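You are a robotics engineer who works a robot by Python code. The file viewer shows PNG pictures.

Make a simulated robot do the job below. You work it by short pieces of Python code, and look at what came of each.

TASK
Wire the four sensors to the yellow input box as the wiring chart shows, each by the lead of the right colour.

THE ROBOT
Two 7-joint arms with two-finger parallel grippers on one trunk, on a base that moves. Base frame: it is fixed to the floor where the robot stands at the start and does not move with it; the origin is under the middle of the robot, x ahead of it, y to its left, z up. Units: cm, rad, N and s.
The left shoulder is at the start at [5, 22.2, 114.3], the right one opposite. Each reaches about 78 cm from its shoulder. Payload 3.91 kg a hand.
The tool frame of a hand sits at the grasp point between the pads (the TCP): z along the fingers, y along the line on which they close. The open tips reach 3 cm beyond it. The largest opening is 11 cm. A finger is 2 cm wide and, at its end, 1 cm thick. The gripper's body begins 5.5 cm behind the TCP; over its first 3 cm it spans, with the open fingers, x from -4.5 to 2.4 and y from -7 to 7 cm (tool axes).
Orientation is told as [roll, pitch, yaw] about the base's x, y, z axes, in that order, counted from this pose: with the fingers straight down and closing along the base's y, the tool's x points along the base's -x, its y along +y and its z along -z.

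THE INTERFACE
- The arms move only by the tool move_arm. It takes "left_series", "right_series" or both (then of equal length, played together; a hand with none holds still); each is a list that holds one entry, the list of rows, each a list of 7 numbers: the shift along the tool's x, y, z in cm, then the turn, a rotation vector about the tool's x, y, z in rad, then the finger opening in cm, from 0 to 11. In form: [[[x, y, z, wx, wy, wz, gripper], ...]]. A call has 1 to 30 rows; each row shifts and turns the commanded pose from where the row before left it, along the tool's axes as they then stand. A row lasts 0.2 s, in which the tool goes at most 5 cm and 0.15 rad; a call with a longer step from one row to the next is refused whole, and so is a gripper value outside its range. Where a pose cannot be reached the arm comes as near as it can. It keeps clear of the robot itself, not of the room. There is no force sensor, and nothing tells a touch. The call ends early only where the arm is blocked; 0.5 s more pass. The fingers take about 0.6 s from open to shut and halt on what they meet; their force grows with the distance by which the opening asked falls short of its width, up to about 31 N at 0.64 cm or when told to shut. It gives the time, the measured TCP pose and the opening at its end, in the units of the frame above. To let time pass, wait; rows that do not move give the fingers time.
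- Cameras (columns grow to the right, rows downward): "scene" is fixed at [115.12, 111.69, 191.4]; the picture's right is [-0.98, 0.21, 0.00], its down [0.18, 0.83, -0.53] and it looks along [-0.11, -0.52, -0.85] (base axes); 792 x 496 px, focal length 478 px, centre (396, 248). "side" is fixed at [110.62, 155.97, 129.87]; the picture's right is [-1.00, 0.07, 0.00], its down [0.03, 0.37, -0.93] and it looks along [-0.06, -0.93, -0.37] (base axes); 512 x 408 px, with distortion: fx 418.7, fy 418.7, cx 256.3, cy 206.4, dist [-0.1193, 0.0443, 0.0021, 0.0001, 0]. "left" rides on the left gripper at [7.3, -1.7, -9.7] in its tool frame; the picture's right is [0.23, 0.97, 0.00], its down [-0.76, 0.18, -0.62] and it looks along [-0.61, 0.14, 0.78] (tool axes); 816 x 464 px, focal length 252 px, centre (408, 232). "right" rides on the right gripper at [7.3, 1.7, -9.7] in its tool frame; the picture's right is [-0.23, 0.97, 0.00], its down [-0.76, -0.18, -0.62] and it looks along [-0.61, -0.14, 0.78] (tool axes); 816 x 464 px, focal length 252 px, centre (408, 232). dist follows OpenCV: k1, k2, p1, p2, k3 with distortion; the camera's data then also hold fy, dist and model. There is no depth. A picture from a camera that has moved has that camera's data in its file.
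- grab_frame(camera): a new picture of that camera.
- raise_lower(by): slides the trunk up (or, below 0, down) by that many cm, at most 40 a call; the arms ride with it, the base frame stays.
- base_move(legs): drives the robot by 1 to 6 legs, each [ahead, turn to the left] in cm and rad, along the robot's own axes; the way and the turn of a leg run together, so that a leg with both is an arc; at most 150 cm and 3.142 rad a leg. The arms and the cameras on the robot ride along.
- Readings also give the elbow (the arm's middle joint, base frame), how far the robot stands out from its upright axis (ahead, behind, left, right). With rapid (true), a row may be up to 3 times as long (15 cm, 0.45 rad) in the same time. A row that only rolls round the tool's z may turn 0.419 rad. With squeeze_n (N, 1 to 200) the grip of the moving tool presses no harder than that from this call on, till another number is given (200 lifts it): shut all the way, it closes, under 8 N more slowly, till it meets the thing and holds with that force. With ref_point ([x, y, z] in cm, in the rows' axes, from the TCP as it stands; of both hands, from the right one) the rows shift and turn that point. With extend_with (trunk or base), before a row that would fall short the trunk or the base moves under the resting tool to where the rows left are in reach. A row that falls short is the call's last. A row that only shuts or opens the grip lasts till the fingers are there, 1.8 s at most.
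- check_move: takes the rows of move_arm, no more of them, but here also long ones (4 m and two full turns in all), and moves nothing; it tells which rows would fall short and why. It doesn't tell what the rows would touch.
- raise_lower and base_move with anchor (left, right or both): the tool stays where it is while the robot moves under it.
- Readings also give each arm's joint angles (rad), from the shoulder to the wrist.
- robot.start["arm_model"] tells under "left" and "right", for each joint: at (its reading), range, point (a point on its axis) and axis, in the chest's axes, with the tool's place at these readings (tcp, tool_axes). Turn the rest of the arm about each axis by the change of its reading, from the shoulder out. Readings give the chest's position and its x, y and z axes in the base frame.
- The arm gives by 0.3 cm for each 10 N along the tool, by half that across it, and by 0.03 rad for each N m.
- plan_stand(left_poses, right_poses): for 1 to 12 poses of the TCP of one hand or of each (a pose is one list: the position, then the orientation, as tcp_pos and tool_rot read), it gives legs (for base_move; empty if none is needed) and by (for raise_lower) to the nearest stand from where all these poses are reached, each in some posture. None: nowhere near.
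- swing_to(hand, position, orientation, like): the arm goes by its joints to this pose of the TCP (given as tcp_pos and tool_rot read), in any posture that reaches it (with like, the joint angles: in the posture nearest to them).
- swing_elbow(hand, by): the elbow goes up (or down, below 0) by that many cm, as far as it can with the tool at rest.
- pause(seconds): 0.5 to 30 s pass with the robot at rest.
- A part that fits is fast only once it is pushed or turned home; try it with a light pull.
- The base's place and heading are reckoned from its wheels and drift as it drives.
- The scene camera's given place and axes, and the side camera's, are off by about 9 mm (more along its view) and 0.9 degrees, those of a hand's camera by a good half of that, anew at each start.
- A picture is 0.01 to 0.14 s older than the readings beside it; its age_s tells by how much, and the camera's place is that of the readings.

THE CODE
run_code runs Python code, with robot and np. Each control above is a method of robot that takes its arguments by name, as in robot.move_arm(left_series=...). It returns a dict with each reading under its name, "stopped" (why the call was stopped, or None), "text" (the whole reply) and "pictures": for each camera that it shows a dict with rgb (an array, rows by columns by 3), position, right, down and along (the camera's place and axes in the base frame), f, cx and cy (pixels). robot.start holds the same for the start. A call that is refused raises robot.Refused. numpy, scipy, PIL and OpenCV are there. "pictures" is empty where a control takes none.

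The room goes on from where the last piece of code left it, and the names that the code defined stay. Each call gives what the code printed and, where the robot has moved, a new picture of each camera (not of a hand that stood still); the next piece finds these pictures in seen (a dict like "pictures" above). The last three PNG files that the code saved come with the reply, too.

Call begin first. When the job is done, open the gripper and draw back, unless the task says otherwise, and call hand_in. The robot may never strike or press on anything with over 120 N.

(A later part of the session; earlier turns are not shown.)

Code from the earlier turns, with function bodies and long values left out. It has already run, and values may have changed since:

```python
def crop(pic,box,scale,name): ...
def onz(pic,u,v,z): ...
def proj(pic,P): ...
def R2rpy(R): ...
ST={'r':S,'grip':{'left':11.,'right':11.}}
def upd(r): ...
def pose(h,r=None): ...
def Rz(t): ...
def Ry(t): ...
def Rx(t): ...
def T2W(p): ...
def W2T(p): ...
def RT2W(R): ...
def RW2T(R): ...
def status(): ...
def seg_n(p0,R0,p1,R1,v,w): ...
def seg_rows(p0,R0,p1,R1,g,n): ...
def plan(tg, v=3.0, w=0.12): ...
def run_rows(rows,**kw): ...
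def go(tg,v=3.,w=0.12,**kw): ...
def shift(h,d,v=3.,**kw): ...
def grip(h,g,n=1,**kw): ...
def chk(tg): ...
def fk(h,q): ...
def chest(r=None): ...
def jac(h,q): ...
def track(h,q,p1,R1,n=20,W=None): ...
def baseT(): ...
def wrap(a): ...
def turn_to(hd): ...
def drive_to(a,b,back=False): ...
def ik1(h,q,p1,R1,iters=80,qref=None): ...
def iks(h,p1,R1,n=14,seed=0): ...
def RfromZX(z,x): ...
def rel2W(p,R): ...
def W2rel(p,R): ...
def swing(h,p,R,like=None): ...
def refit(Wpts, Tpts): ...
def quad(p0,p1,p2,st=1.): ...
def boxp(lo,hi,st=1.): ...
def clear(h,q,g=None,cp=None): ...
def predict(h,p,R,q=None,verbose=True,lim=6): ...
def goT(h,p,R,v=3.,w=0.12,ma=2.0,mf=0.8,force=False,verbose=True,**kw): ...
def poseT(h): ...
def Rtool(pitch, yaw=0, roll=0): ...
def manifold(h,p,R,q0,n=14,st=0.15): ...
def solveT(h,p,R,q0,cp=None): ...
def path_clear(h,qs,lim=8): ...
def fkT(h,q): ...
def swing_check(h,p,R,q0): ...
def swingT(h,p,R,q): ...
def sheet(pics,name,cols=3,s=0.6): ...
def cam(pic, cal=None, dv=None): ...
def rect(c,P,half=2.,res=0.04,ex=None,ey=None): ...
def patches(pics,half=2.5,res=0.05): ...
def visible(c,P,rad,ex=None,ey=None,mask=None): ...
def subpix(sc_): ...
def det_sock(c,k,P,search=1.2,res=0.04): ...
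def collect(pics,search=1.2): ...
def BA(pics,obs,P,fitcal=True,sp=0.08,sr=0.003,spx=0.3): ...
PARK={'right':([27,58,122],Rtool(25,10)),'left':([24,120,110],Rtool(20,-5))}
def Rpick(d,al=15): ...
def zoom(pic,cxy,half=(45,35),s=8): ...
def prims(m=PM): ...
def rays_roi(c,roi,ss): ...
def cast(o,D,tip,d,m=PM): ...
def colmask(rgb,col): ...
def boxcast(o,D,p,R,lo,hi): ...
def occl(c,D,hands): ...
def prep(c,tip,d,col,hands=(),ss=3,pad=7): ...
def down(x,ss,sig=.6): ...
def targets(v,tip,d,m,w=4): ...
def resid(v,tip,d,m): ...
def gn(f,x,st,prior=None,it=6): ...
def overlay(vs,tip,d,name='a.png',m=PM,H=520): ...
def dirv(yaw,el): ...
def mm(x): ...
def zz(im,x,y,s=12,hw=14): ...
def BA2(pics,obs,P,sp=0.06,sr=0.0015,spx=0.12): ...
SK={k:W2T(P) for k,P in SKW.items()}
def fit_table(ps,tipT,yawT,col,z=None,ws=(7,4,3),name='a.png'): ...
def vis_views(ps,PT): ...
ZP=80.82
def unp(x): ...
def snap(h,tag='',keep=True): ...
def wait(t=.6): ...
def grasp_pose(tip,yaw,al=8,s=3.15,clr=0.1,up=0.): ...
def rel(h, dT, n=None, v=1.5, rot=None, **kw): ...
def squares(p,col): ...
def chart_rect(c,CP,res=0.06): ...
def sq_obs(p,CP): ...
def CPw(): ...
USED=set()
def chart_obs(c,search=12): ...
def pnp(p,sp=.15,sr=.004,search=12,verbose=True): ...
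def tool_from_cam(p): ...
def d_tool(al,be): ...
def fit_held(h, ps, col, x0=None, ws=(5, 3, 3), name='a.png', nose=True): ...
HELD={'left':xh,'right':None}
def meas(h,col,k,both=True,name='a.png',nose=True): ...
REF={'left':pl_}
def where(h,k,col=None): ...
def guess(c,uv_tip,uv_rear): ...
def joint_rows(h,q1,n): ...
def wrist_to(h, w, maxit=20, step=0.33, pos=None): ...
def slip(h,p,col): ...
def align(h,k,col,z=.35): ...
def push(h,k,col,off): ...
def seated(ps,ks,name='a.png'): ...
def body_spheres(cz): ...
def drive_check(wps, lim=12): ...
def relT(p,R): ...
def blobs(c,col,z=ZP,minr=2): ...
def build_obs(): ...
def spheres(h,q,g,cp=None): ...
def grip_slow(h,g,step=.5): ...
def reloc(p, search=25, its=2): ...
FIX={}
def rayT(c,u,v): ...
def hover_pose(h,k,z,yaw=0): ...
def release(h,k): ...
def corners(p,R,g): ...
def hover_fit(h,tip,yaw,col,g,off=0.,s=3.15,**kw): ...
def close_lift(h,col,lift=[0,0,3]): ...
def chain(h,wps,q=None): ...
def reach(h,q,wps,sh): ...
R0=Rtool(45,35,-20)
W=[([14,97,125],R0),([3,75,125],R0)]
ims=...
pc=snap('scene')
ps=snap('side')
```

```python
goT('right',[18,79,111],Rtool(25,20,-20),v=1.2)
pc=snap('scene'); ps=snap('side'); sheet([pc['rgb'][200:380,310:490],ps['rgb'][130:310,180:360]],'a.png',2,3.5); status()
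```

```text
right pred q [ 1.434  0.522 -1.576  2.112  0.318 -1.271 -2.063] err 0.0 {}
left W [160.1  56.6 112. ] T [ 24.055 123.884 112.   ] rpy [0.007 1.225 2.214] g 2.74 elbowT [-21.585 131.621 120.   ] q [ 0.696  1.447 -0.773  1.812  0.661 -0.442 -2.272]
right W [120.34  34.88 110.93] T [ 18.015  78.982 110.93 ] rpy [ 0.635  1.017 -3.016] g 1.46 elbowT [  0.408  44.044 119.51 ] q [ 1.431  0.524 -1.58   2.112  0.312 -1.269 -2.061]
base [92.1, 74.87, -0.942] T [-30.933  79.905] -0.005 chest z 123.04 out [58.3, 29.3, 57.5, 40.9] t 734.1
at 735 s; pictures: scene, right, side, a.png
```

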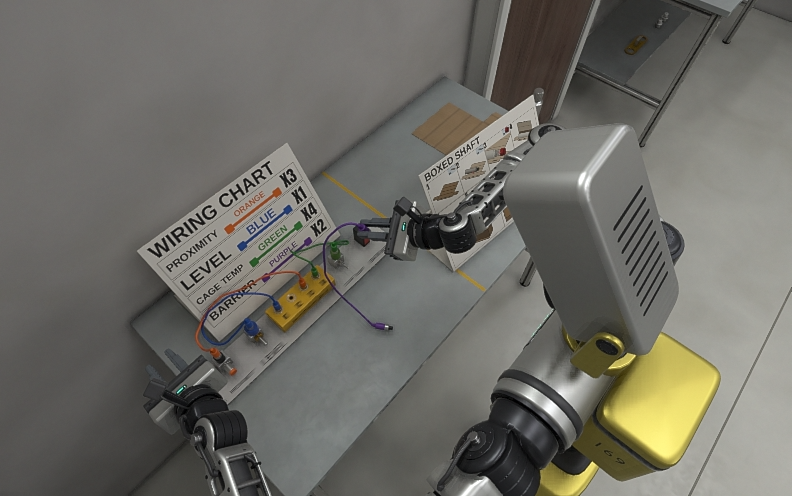

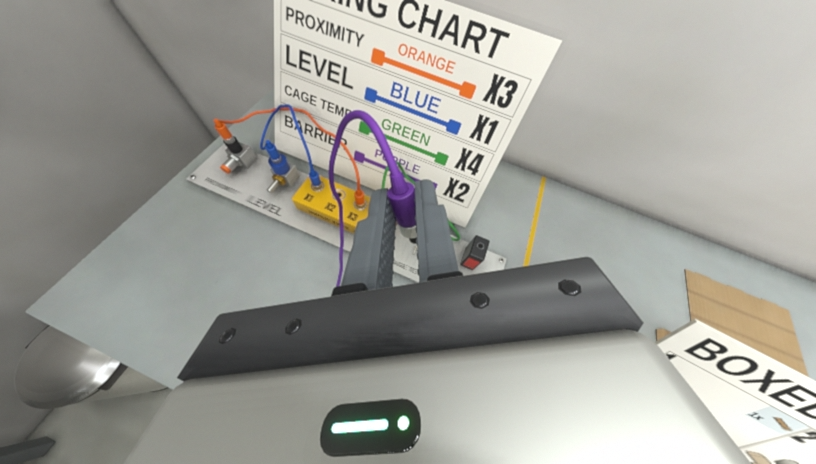

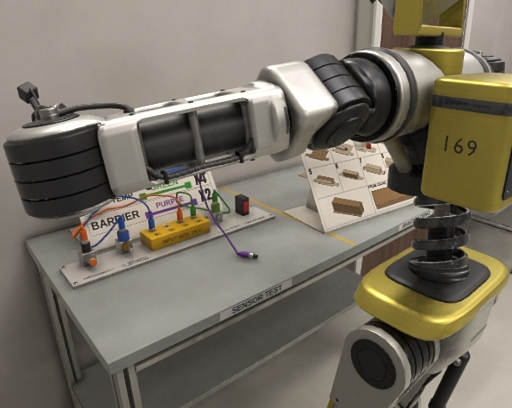

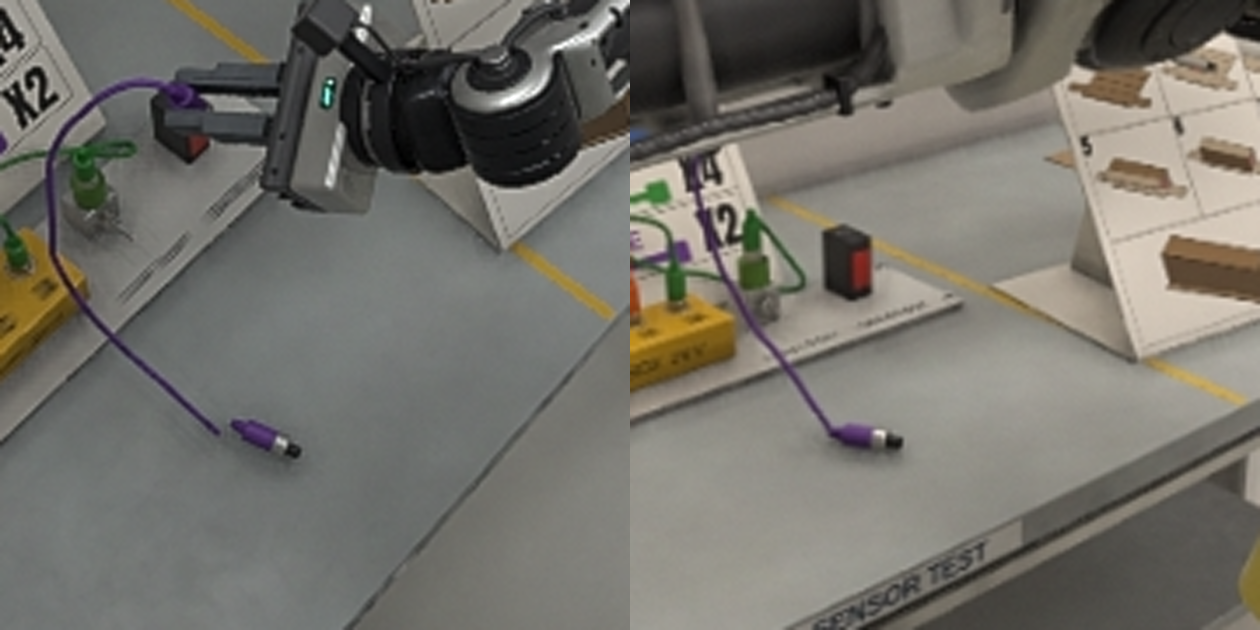

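```python
goT('right',[21,77,106],Rtool(14,10,-15),v=1.5)
goT('right',[24,75,101],Rtool(8,0,0),v=1.5)
goT('left',[16,104,106],Rtool(10,-35))
wait(.5); pc=snap('scene'); crop(pc,(280,200,460,350),5,'a.png'); status()
```

```text
right pred q [ 1.236  0.484 -1.647  1.977 -0.136 -1.33  -1.797] err 0.0 {}
right pred q [ 1.05   0.405 -1.611  1.739 -0.406 -1.365 -1.444] err 0.0 {}
left pred q [ 0.17   1.314 -0.533  2.096 -0.25  -0.042 -1.718] err 0.0 {}
  off left [ 0.163 -0.178 -0.2  ] 0.002
left W [139.52  51.15 105.79] T [ 16.261 104.072 105.79 ] rpy [0.014 1.397 1.607] g 2.74 elbowT [-22.9   130.304 114.67 ] q [ 0.166  1.307 -0.532  2.089 -0.243 -0.037 -1.728]
right W [120.72  27.71 100.74] T [ 24.018  75.043 100.74 ] rpy [0.049 1.437 2.254] g 1.46 elbowT [ -1.809  47.461 108.77 ] q [ 1.042  0.401 -1.611  1.731 -0.419 -1.367 -1.445]
base [92.1, 74.88, -0.942] T [-30.941  79.911] -0.005 chest z 123.04 out [58.2, 29.3, 57.7, 37.5] t 740.8
at 741 s; pictures: scene, right, left, side, a.png
```

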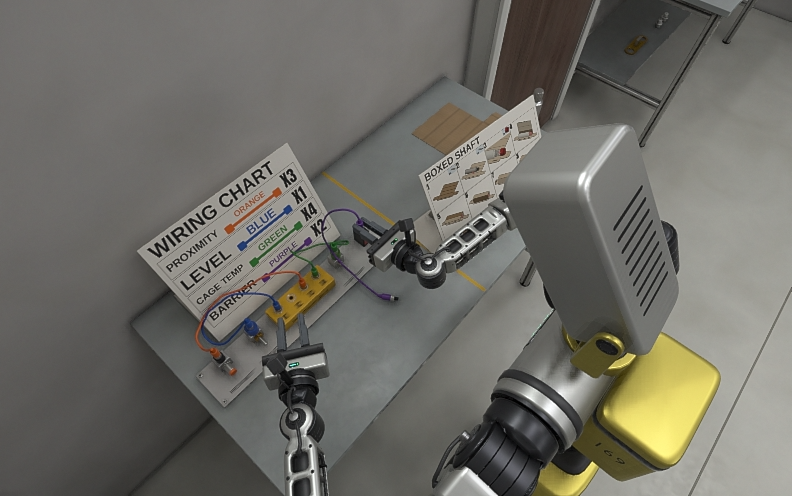

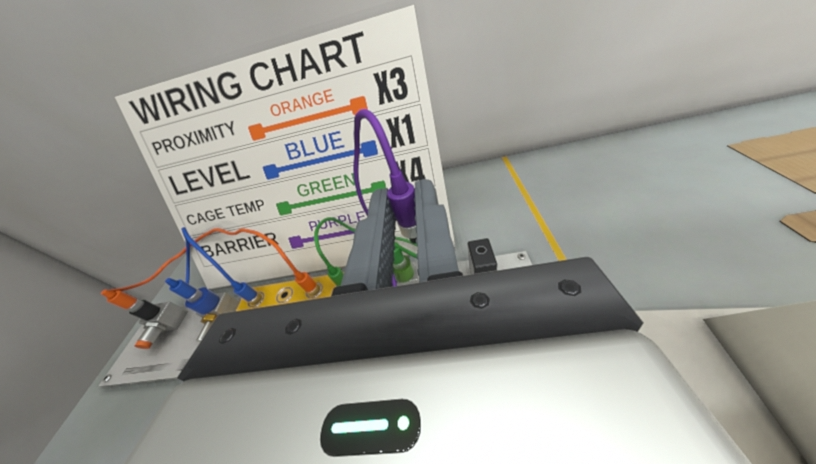

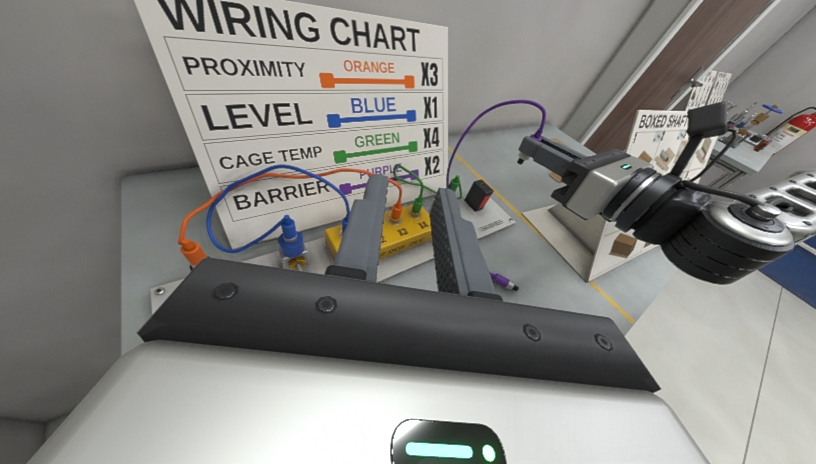

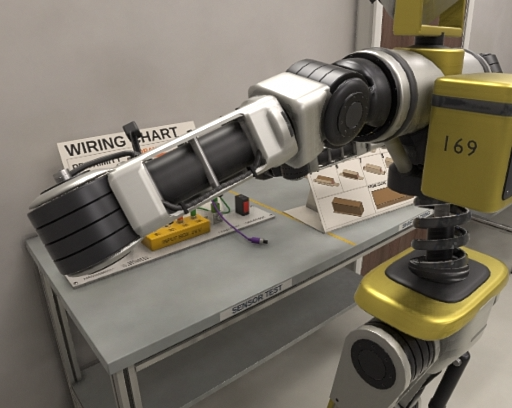

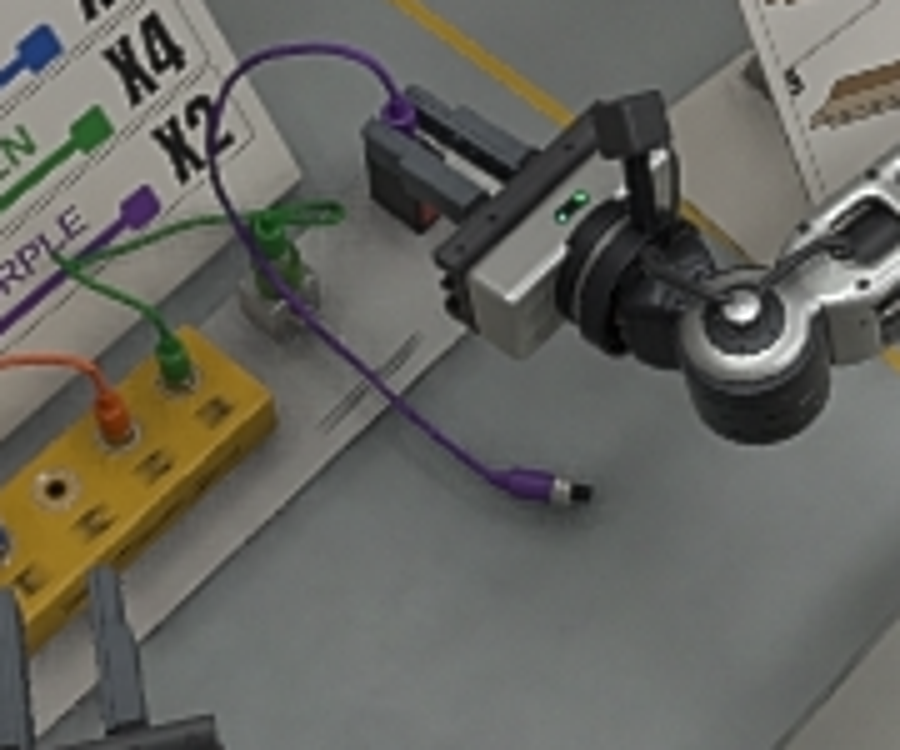

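```python
goT('left',[17,93,101],Rtool(8,-40)); wait(.6)
pl=snap('left'); pr=snap('right'); pnp(pl); pnp(pr)
x1,tp,dT=fit_held('right',[pr,pl],'purple',HELD['right'],ws=(5,3,3,2),name='b.png')
goT('right',[24,76.5,102.5],Rtool(8,0,0),v=1.5); wait(.6)
pl=snap('left'); pr=snap('right'); pnp(pl); pnp(pr)
x2,tp,dT=fit_held('right',[pr,pl],'purple',x1,ws=(4,3,3,2)); status()
```

```text
left pred q [ 0.439  0.977 -0.911  2.01  -0.311 -0.168 -1.888] err 0.0 {}
  off left [-0.385  0.302  0.03 ] 0.008
left pnp 31 1 med px 0.05 sock px [0.025] dvT [ 0.104  0.004 -0.002] [-0.001  0.001  0.001]
right pnp 28 1 med px 0.05 sock px [0.045] dvT [0.249 0.06  0.031] [0.    0.    0.001]
held [-0.008  0.029  2.223  0.12   0.001] e 0.14 tipT [26.415 74.956 97.373] dT [-0.014 -0.008 -1.   ] tcpT [ 24.259  75.012 100.829]
right pred q [ 1.067  0.365 -1.588  1.74  -0.377 -1.393 -1.484] err 0.0 {}
  off right [0.166 0.123 0.26 ] 0.005
left pnp 32 1 med px 0.05 sock px [0.026] dvT [ 0.1   -0.013  0.074] [-0.001  0.     0.003]
right pnp 26 1 med px 0.04 sock px [0.019] dvT [ 0.243  0.01  -0.   ] [-0.     0.     0.003]
held [-0.022  0.023  2.219  0.13   0.007] e 0.15 tipT [26.397 76.567 99.167] dT [-0.011 -0.008 -1.   ] tcpT [ 24.238  76.614 102.65 ]
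left W [130.69  44.39 100.87] T [ 16.48   92.954 100.87 ] rpy [-0.033  1.431  1.465] g 2.74 elbowT [-17.623 125.731 107.28 ] q [ 0.426  0.984 -0.911  2.023 -0.342 -0.169 -1.868]
right W [122.01  28.68 102.73] T [ 24.     76.657 102.73 ] rpy [0.004 1.429 2.205] g 1.46 elbowT [ -1.403  48.689 109.56 ] q [ 1.066  0.363 -1.585  1.74  -0.375 -1.395 -1.489]
base [92.1, 74.88, -0.942] T [-30.941  79.911] -0.005 chest z 123.04 out [58.3, 29.3, 53.3, 36.1] t 744.3
at 744 s; pictures: scene, right, left, side, b.png, a.png
```

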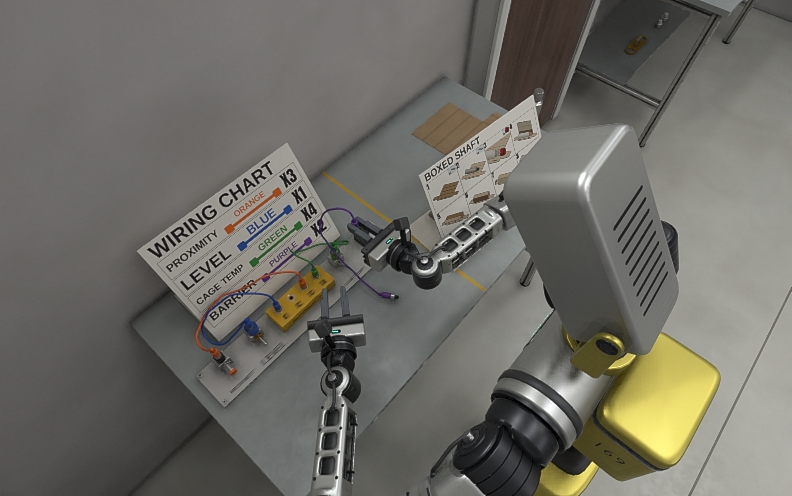

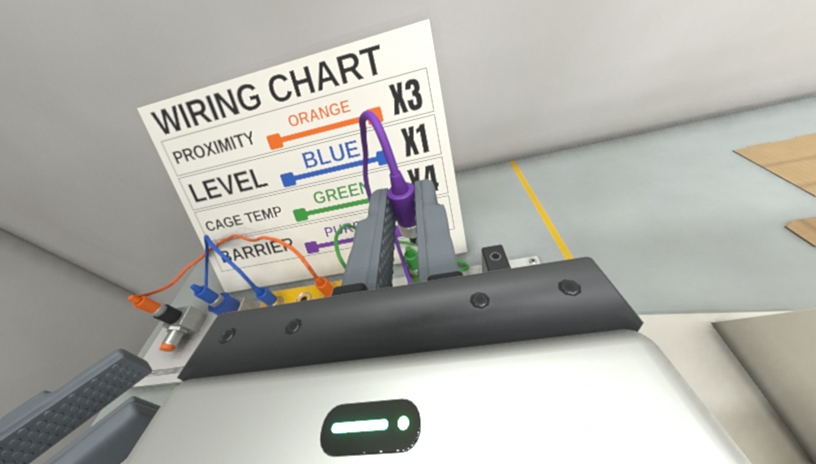

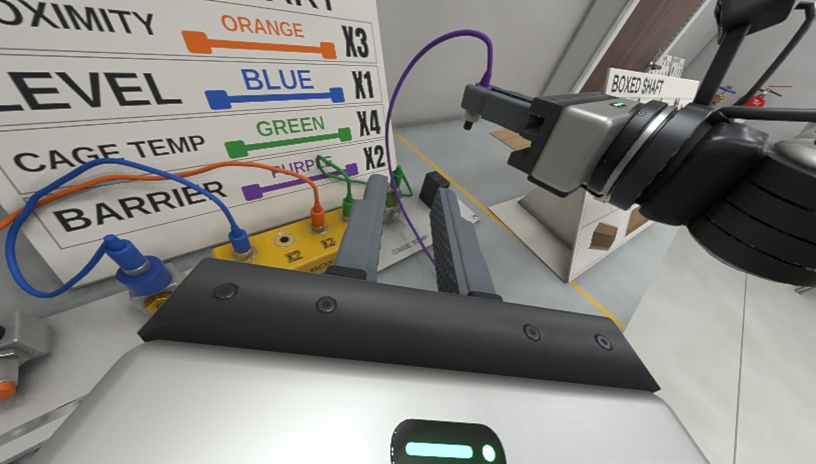

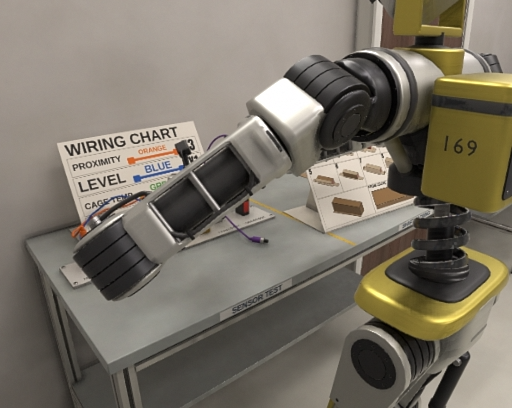

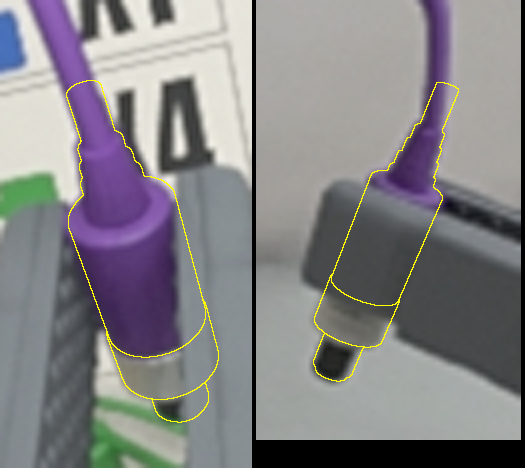

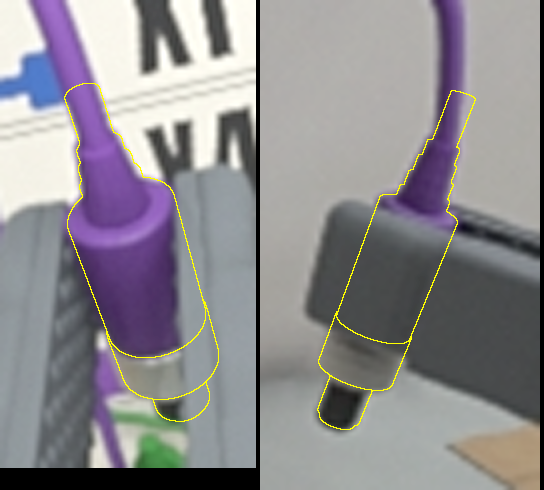

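```python
HELD['right']=(x1+x2)/2; REF['right']=pr
goT('right',[26,70.5,97],Rtool(8,0),v=1.5)
p,R=hover_pose('right','barrier',2.5,0); goT('right',p,R,v=1.5); wait(.5)
off,d=where('right','barrier','purple'); pnp(ST['own'])
pl=snap('left'); crop(pl,(340,60,560,300),4,'a.png'); status()
```

```text
right pred q [ 1.005  0.493 -1.632  1.644 -0.487 -1.217 -1.331] err 0.0 {}
  off right [-0.413 -0.133 -0.23 ] 0.003
right pred q [ 0.985  0.395 -1.659  1.317 -0.58  -1.043 -1.16 ] err 0.0 {'sign/fore': 4.8, 'sensors/fing': 4.2}
  off right [ 0.385 -0.105  0.216] 0.01
  off [0.411 0.29  2.732] tilt [-0.002  0.006] readz 92.58 g 1.46 slip px [-0.035  0.031]
right pnp 33 0 med px 0.04 sock px [] dvT [0.137 0.002 0.018] [0.    0.    0.002]
left W [130.69  44.39 100.87] T [ 16.48   92.954 100.87 ] rpy [-0.033  1.431  1.465] g 2.74 elbowT [-17.497 125.987 107.63 ] q [ 0.433  0.988 -0.915  2.026 -0.337 -0.173 -1.868]
right W [120.5   18.92  92.58] T [30.971 69.661 92.58 ] rpy [-0.084  1.442  2.119] g 1.46 elbowT [ -2.714  47.902 107.19 ] q [ 0.983  0.387 -1.642  1.309 -0.576 -1.033 -1.166]
base [92.1, 74.88, -0.942] T [-30.941  79.911] -0.005 chest z 122.96 out [65.2, 29.3, 53.4, 38.1] t 747.9
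at 748 s; pictures: scene, right, side, a.png
```

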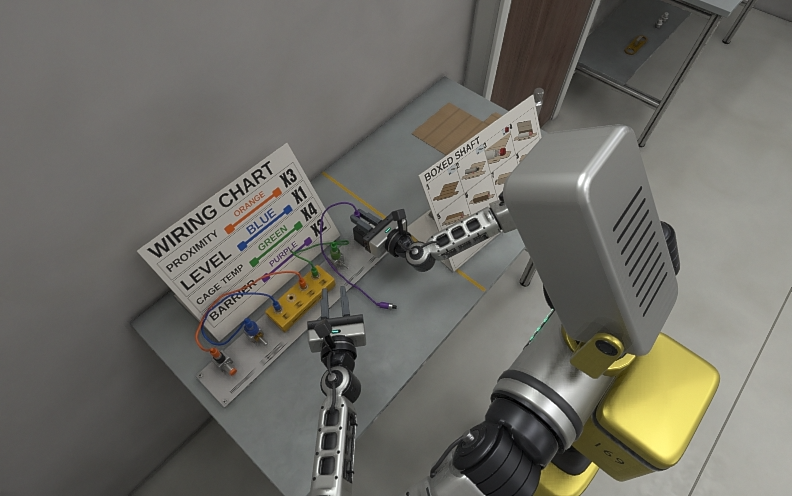

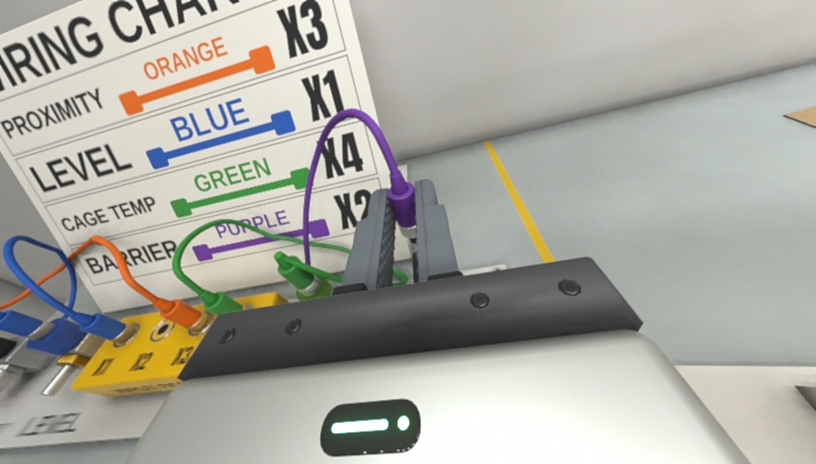

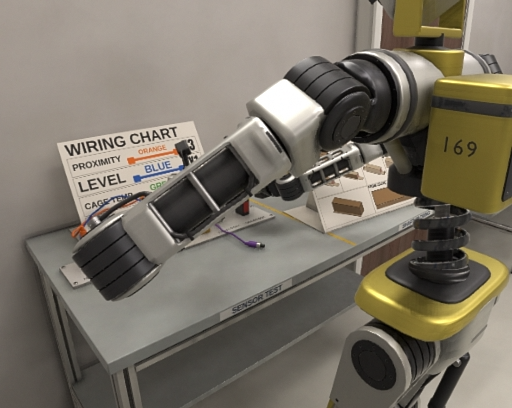

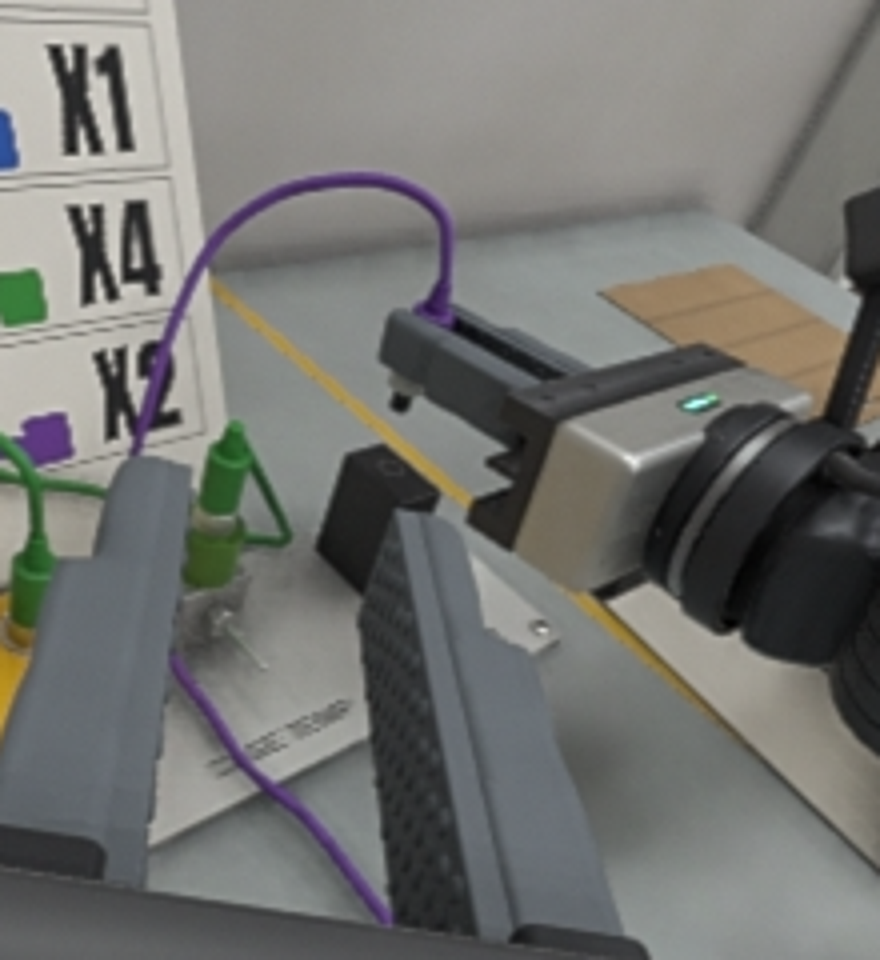

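```python
off=align('right','barrier','purple',z=.45); off,d=where('right','barrier','purple')
pl=snap('left'); pnp(pl); pr=ST['own']
xx,tp,dT=fit_held('right',[pr,pl],'purple',HELD['right'],ws=(3,2),name='b.png'); print(tp-SK['barrier'])
u,v=proj(cam(pl),T2W(SK['barrier'])); print(u,v)
crop(pl,(int(u)-35,int(v)-45,int(u)+35,int(v)+25),12,'a.png')
```

```text
off [0.411 0.29  2.732] tilt [-0.002  0.006] readz 92.58 g 1.46 slip px [-0.05   0.047]
  off [-0.181  0.064  0.784] tilt [-0.002  0.005] readz 90.61 g 1.46 slip px [-0.044 -0.002]
  off [-0.013 -0.042  0.514] tilt [-0.002  0.006] readz 90.4 g 1.46 slip px [-0.036 -0.01 ]
  off [-0.013 -0.042  0.514] tilt [-0.002  0.006] readz 90.4 g 1.46 slip px [-0.04  -0.006]
left pnp 30 1 med px 0.05 sock px [0.02] dvT [ 0.104 -0.011  0.068] [-0.001  0.     0.001]
held [-0.011  0.013  2.266  0.158  0.005] e 0.117 tipT [33.038 69.37  86.936] dT [ 0.031  0.005 -1.   ] tcpT [30.693 69.364 90.383]
[ 0.138 -0.031  0.514]
437.79637869814053 176.83592312659664
at 750 s; pictures: scene, right, side, b.png, a.png
```

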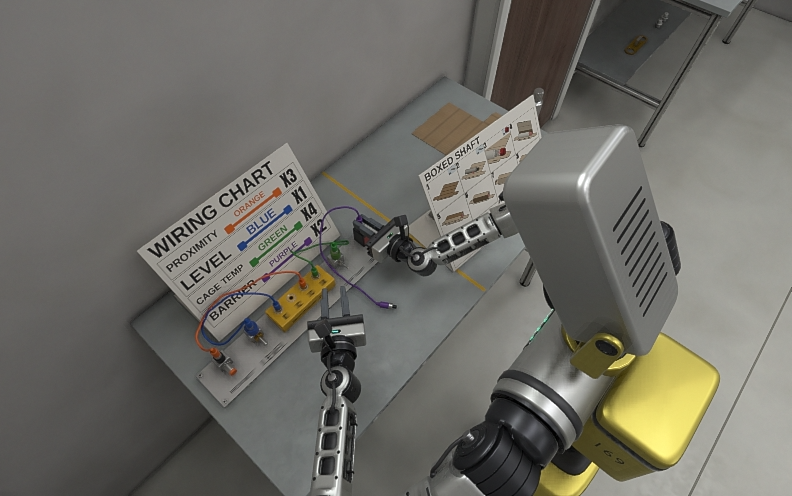

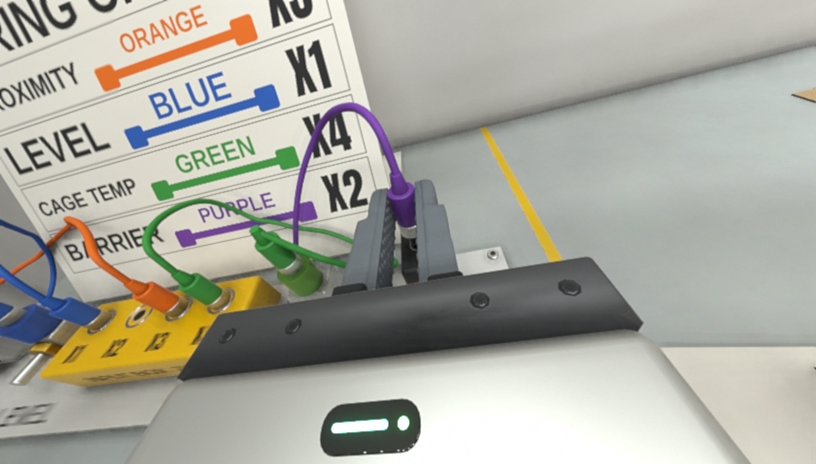

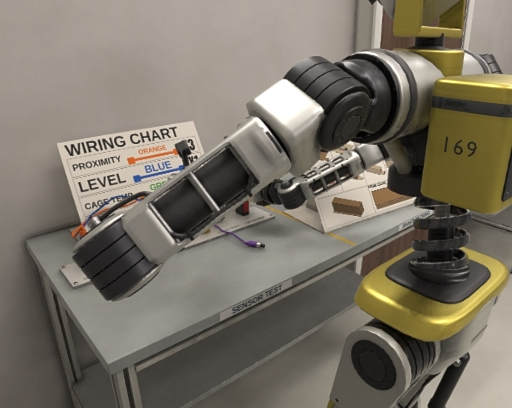

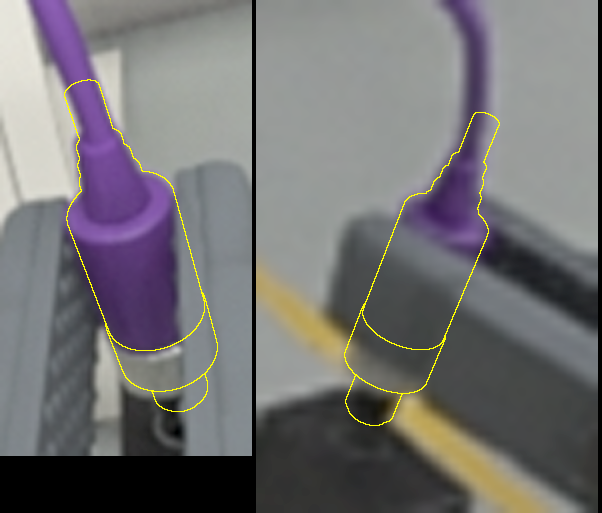

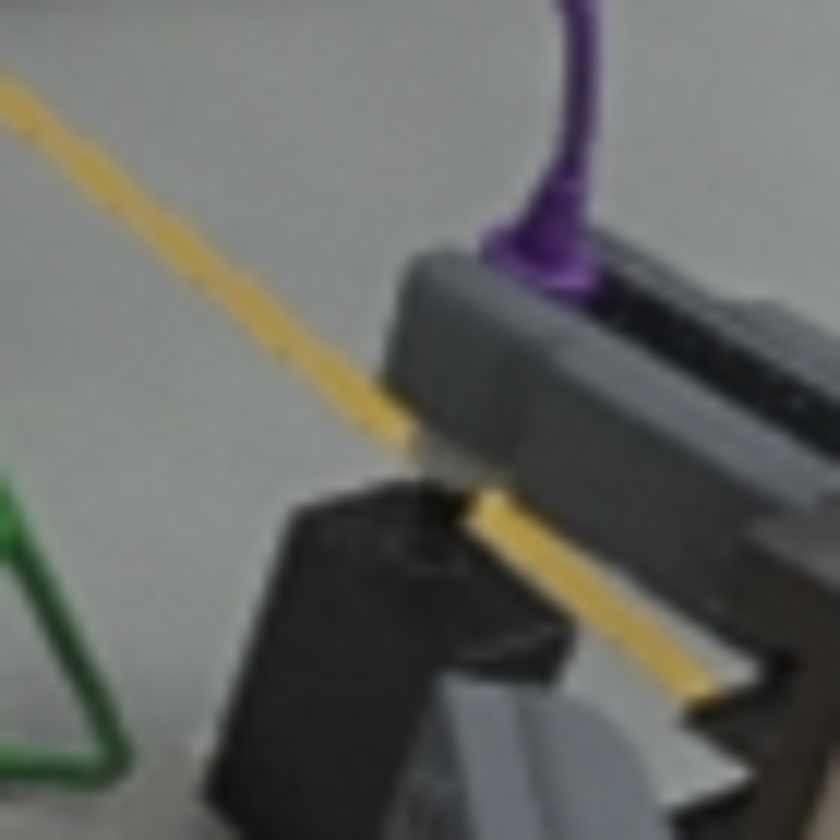

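```python
ok=push('right','barrier','purple',off); print(ok)
pl=snap('left'); crop(pl,(int(u)-35,int(v)-45,int(u)+35,int(v)+25),12,'a.png')
```

```text
cmd 0.16  off [ 0.075 -0.007  0.11 ] tilt [-0.002  0.006] readz 89.85 g 1.46 slip px [-0.043 -0.005]
cmd -0.19  off [ 0.006 -0.038 -0.126] tilt [-0.001  0.005] readz 89.72 g 1.46 slip px [-0.069 -0.063]
cmd -0.54  off [ 0.004 -0.039 -0.417] tilt [0.003 0.003] readz 89.47 g 1.46 slip px [-0.072 -0.058]
cmd -0.79  off [ 0.007 -0.04  -0.486] tilt [0.005 0.003] readz 89.36 g 1.46 slip px [-0.065 -0.055]
cmd -1.04  off [ 0.007 -0.041 -0.605] tilt [0.009 0.005] readz 89.17 g 1.46 slip px [-0.063 -0.081]
cmd -1.29  off [ 0.008 -0.039 -0.641] tilt [0.012 0.004] readz 89.16 g 1.46 slip px [-0.054 -0.093]
cmd -1.54  off [ 0.006 -0.04  -0.959] tilt [0.01  0.006] readz 88.9 g 1.46 slip px [-0.064 -0.055]
cmd -1.79  off [ 0.01  -0.04  -1.041] tilt [0.013 0.004] readz 88.77 g 1.46 slip px [-0.035 -0.094]
cmd -2.04  off [ 0.014 -0.04  -1.043] tilt [0.018 0.003] readz 88.75 g 1.46 slip px [-0.014 -0.115]
cmd -0.79  off [ 0.008 -0.042 -1.037] tilt [0.002 0.003] readz 88.8 g 1.46 slip px [-0.082 -0.058]
cmd -1.09  off [ 0.009 -0.042 -1.036] tilt [0.001 0.002] readz 88.8 g 1.46 slip px [-0.057 -0.082]
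depth -1.042795771474573 after pull -1.0355414128203506
True
at 757 s; pictures: scene, right, side, a.png
```

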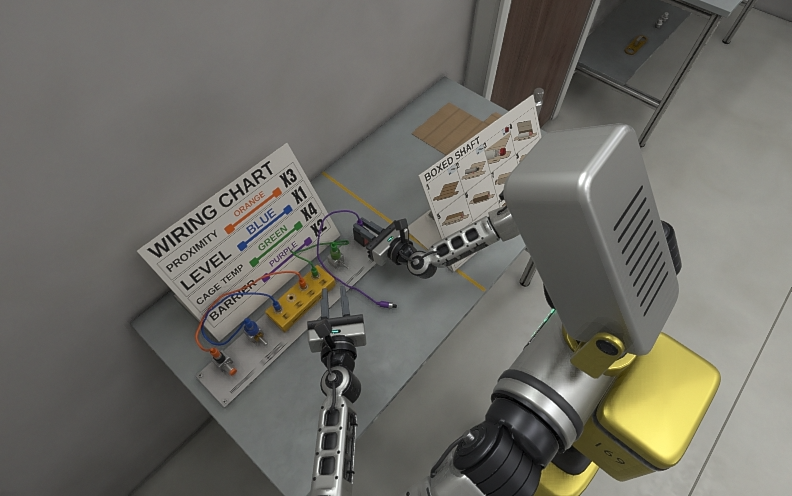

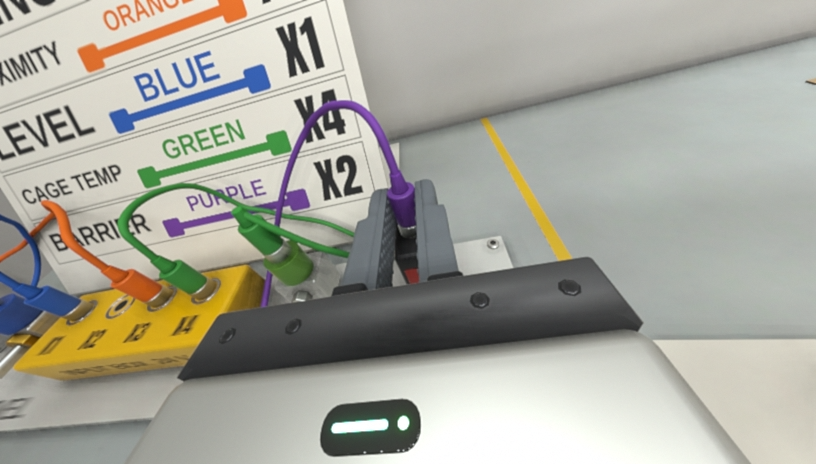

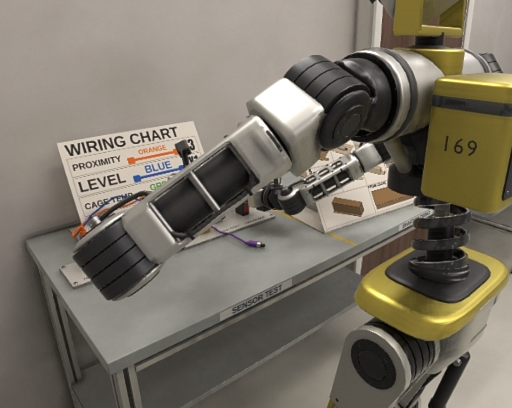

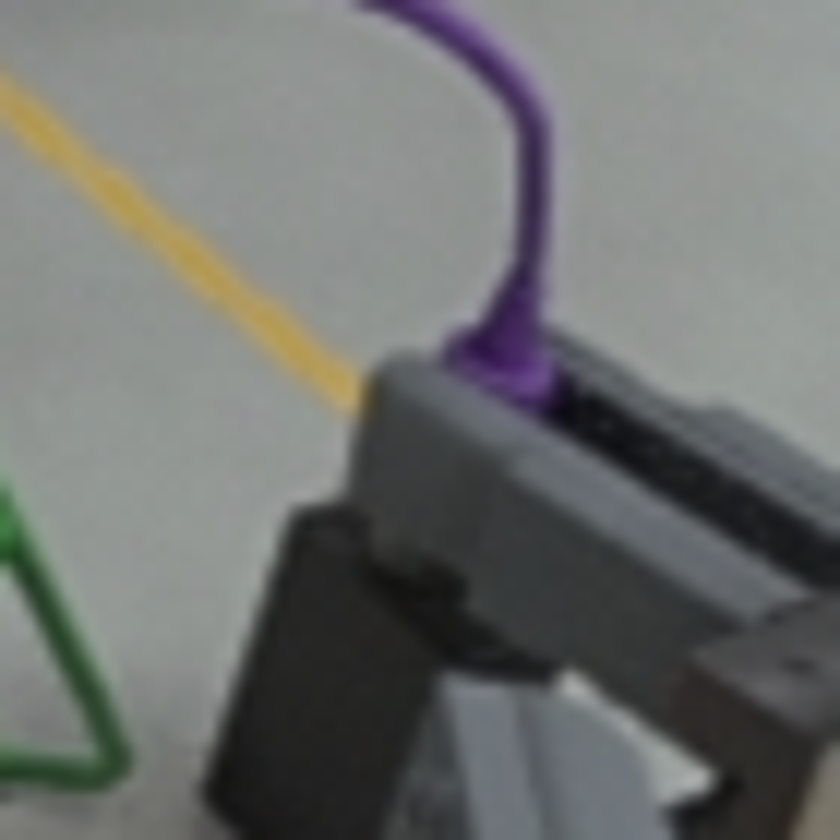

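```python
p,R=poseT('right'); 
chain('right',[(p-R[:,2]*4.5,R),(p-R[:,2]*4.5+[-1.5,0,5],R)])
USED.add('barrier'); grip('right',2.7)
goT('right',p-R[:,2]*4.5+[0,0,.5],R,v=1); goT('right',[22,71,100],Rtool(12,5),v=2); wait(.4)
pr=snap('right'); pl=snap('left'); pnp(pr); pnp(pl); seated([pr,pl],['barrier']); status()
```

```text
right pred q [ 0.896  0.431 -1.692  1.404 -0.668 -1.139 -1.116] err 0.0 {'table/body': 5.1, 'sign/fore': 4.0, 'sensors/fing': 0.8, 'sensors/body': 5.5}
right pred q [ 0.95   0.518 -1.666  1.633 -0.581 -1.219 -1.249] err 0.0 {'sign/body': 5.5, 'sensors/fing': 3.5}
right pred q [ 0.902  0.439 -1.688  1.424 -0.659 -1.144 -1.129] err 0.0 {'table/body': 5.1, 'sign/fore': 4.0, 'sensors/fing': 0.8, 'sensors/body': 5.4}
right pred q [ 1.045  0.601 -1.627  1.903 -0.369 -1.248 -1.449] err 0.0 {'sign/body': 5.6, 'sensors/fing': 4.5}
Traceback (most recent call last):
  File "code141", line 4, in <module>
    goT('right',p-R[:,2]*4.5+[0,0,.5],R,v=1); goT('right',[22,71,100],Rtool(12,5),v=2); wait(.4)
                                                                                        ~~~~^^^^
  File "code34", line 26, in wait
    def wait(t=.6): return upd(robot.pause(seconds=t))
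                               ~~~~~~~~~~~^^^^^^^^^^^
Refused: 0.4 is not a number from 0.5 to 30
at 761 s; pictures: scene, right, side
```

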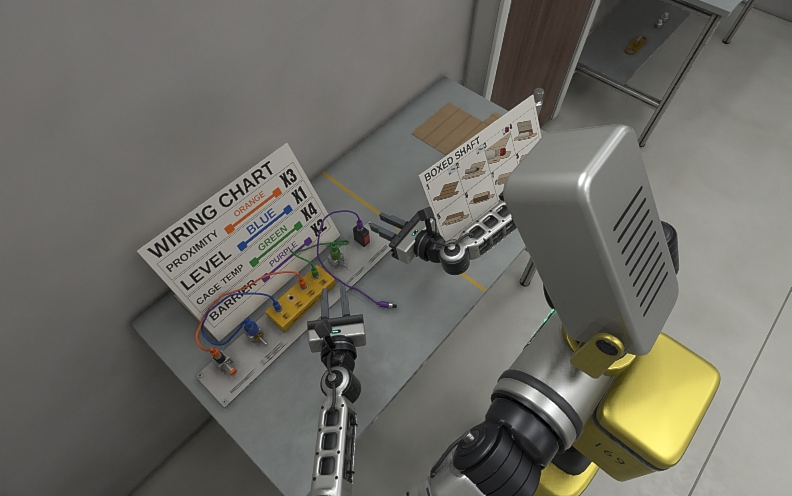

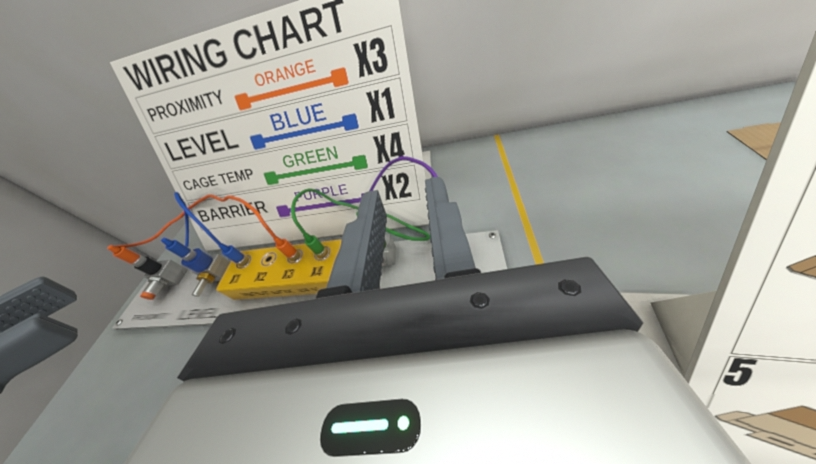

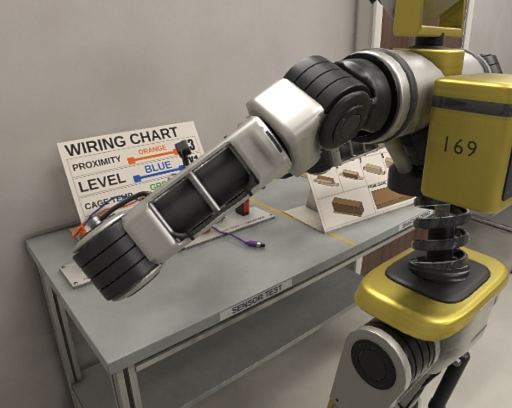

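```python
goT('right',[17,70,112],Rtool(18,15)); goT('right',[14,64,121],Rtool(20,25)); goT('right',*PARK['right']); grip('right',11)
t0=onz(FIX['scene'],397,307,ZP); r0=onz(FIX['scene'],379,303,ZP); yaw=np.arctan2(*(t0-r0)[1::-1]); tip=t0; print(tip,np.degrees(yaw))
ST['grip']['left']=4.0
p,R=grasp_pose(tip,yaw,up=7)
goT('left',[16,90,102],Rtool(30,-5)); goT('left',[14,84,98],Rtool(65,20)); goT('left',p,R); wait(.5)
pic=snap('left'); print(blobs(cam(pic),'purple')); status()
```

```text
right pred q [ 1.317  0.826 -1.514  2.307  0.125 -1.235 -1.705] err 0.0 {}
  off right [ 0.319 -0.149 -0.07 ] 0.005
right pred q [ 1.587  1.212 -1.396  2.421  0.713 -0.9   -2.041] err 0.0 {}
right pred q [ 1.68   1.204 -1.359  2.181  0.816 -1.186 -2.052] err 0.0 {}
[12.174 78.109 80.82 ] -152.07732898714855
left pred q [ 0.705  0.63  -1.1    2.198 -0.019 -1.426 -1.989] err 0.0 {}
left pred q [ 0.792  0.165 -0.971  1.805  0.343 -1.994 -1.797] err 0.0 {}
left pred q [ 0.794 -0.039 -0.761  1.201  0.647 -1.864 -1.872] err 0.0 {}
  off left [-0.323  0.355  0.116] 0.006
[(array([438.4,  95.4]), 1138, array([18.26 , 80.445])), (array([774. ,  79.1]), 1188, array([32.328, 66.077])), (array([798.1, 430.9]), 149, array([  28.257, -129.866]))]
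left W [119.12  37.71  89.89] T [15.012 79.675 89.89 ] rpy [ 0.    -0.138  2.697] g 4.05 elbowT [ -4.231  99.237 103.03 ] q [ 0.785 -0.04  -0.75   1.222  0.637 -1.88  -1.864]
right W [100.47  17.91 123.68] T [ 19.924  52.922 123.68 ] rpy [-0.012  1.136  2.189] g 10.96 elbowT [-13.985  30.013 124.82 ] q [ 1.707  1.211 -1.388  2.19   0.819 -1.182 -2.035]
base [92.1, 74.88, -0.942] T [-30.941  79.911] -0.005 chest z 122.94 out [55.6, 29.3, 29.3, 55.8] t 771.4
at 771 s; pictures: scene, right, left, side
```

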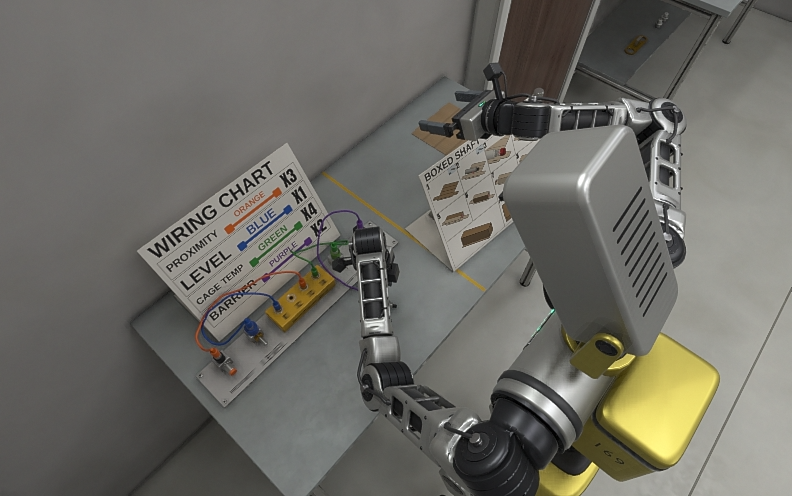

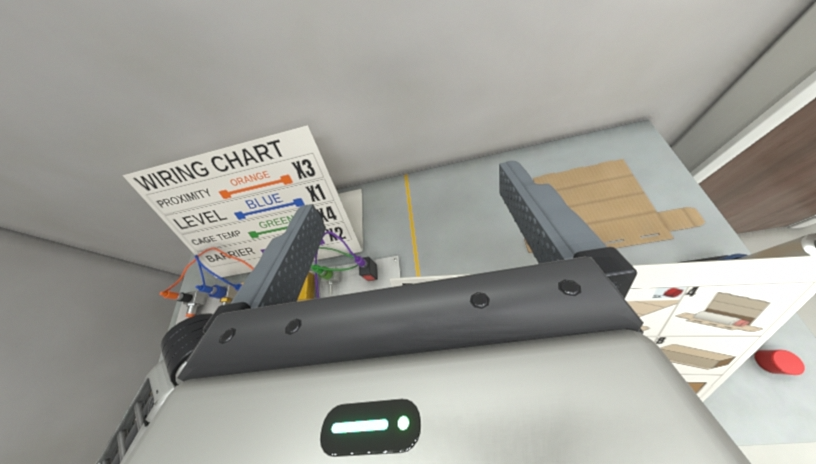

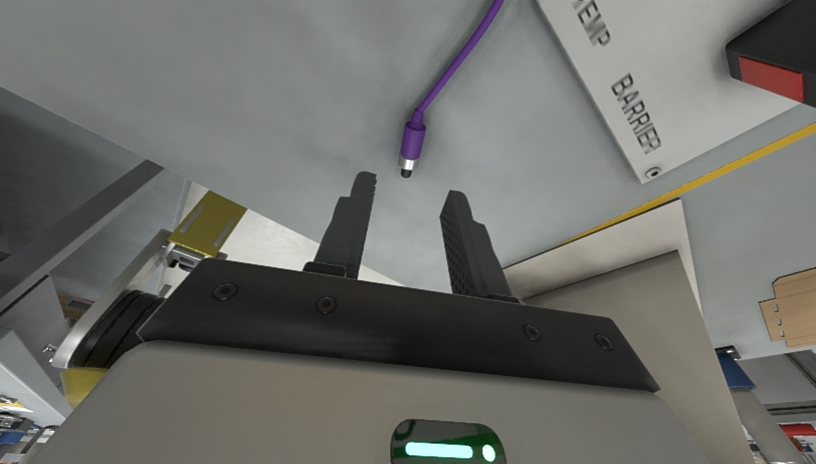

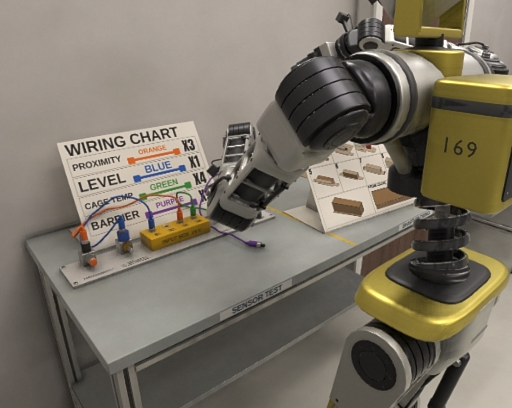

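```python
tip,yaw=guess(cam(pic),(405,177),(418,112))
tip,yaw,el,e=fit_table([pic],tip,yaw,'purple',z=ZP,name='b.png'); print(tip,np.degrees(yaw),e)
dp,rot,R=hover_fit('left',tip,yaw,'purple',g=4.0)
```

```text
[12.147 78.011 80.82 ] -149.21350144310927 0.08969385730690733
left pred q [ 0.744 -0.046 -0.767  1.115  0.601 -1.751 -1.875] err 0.0 {'table/fing': 2.6}
plug [12.069 77.853 80.82 ] -2.6035401554217725 0.09006464464600798 to go [-0.145  0.14  -2.581] turn [-0.002 -0.003  0.005]
at 774 s; pictures: scene, left, side, b.png, a.png
```

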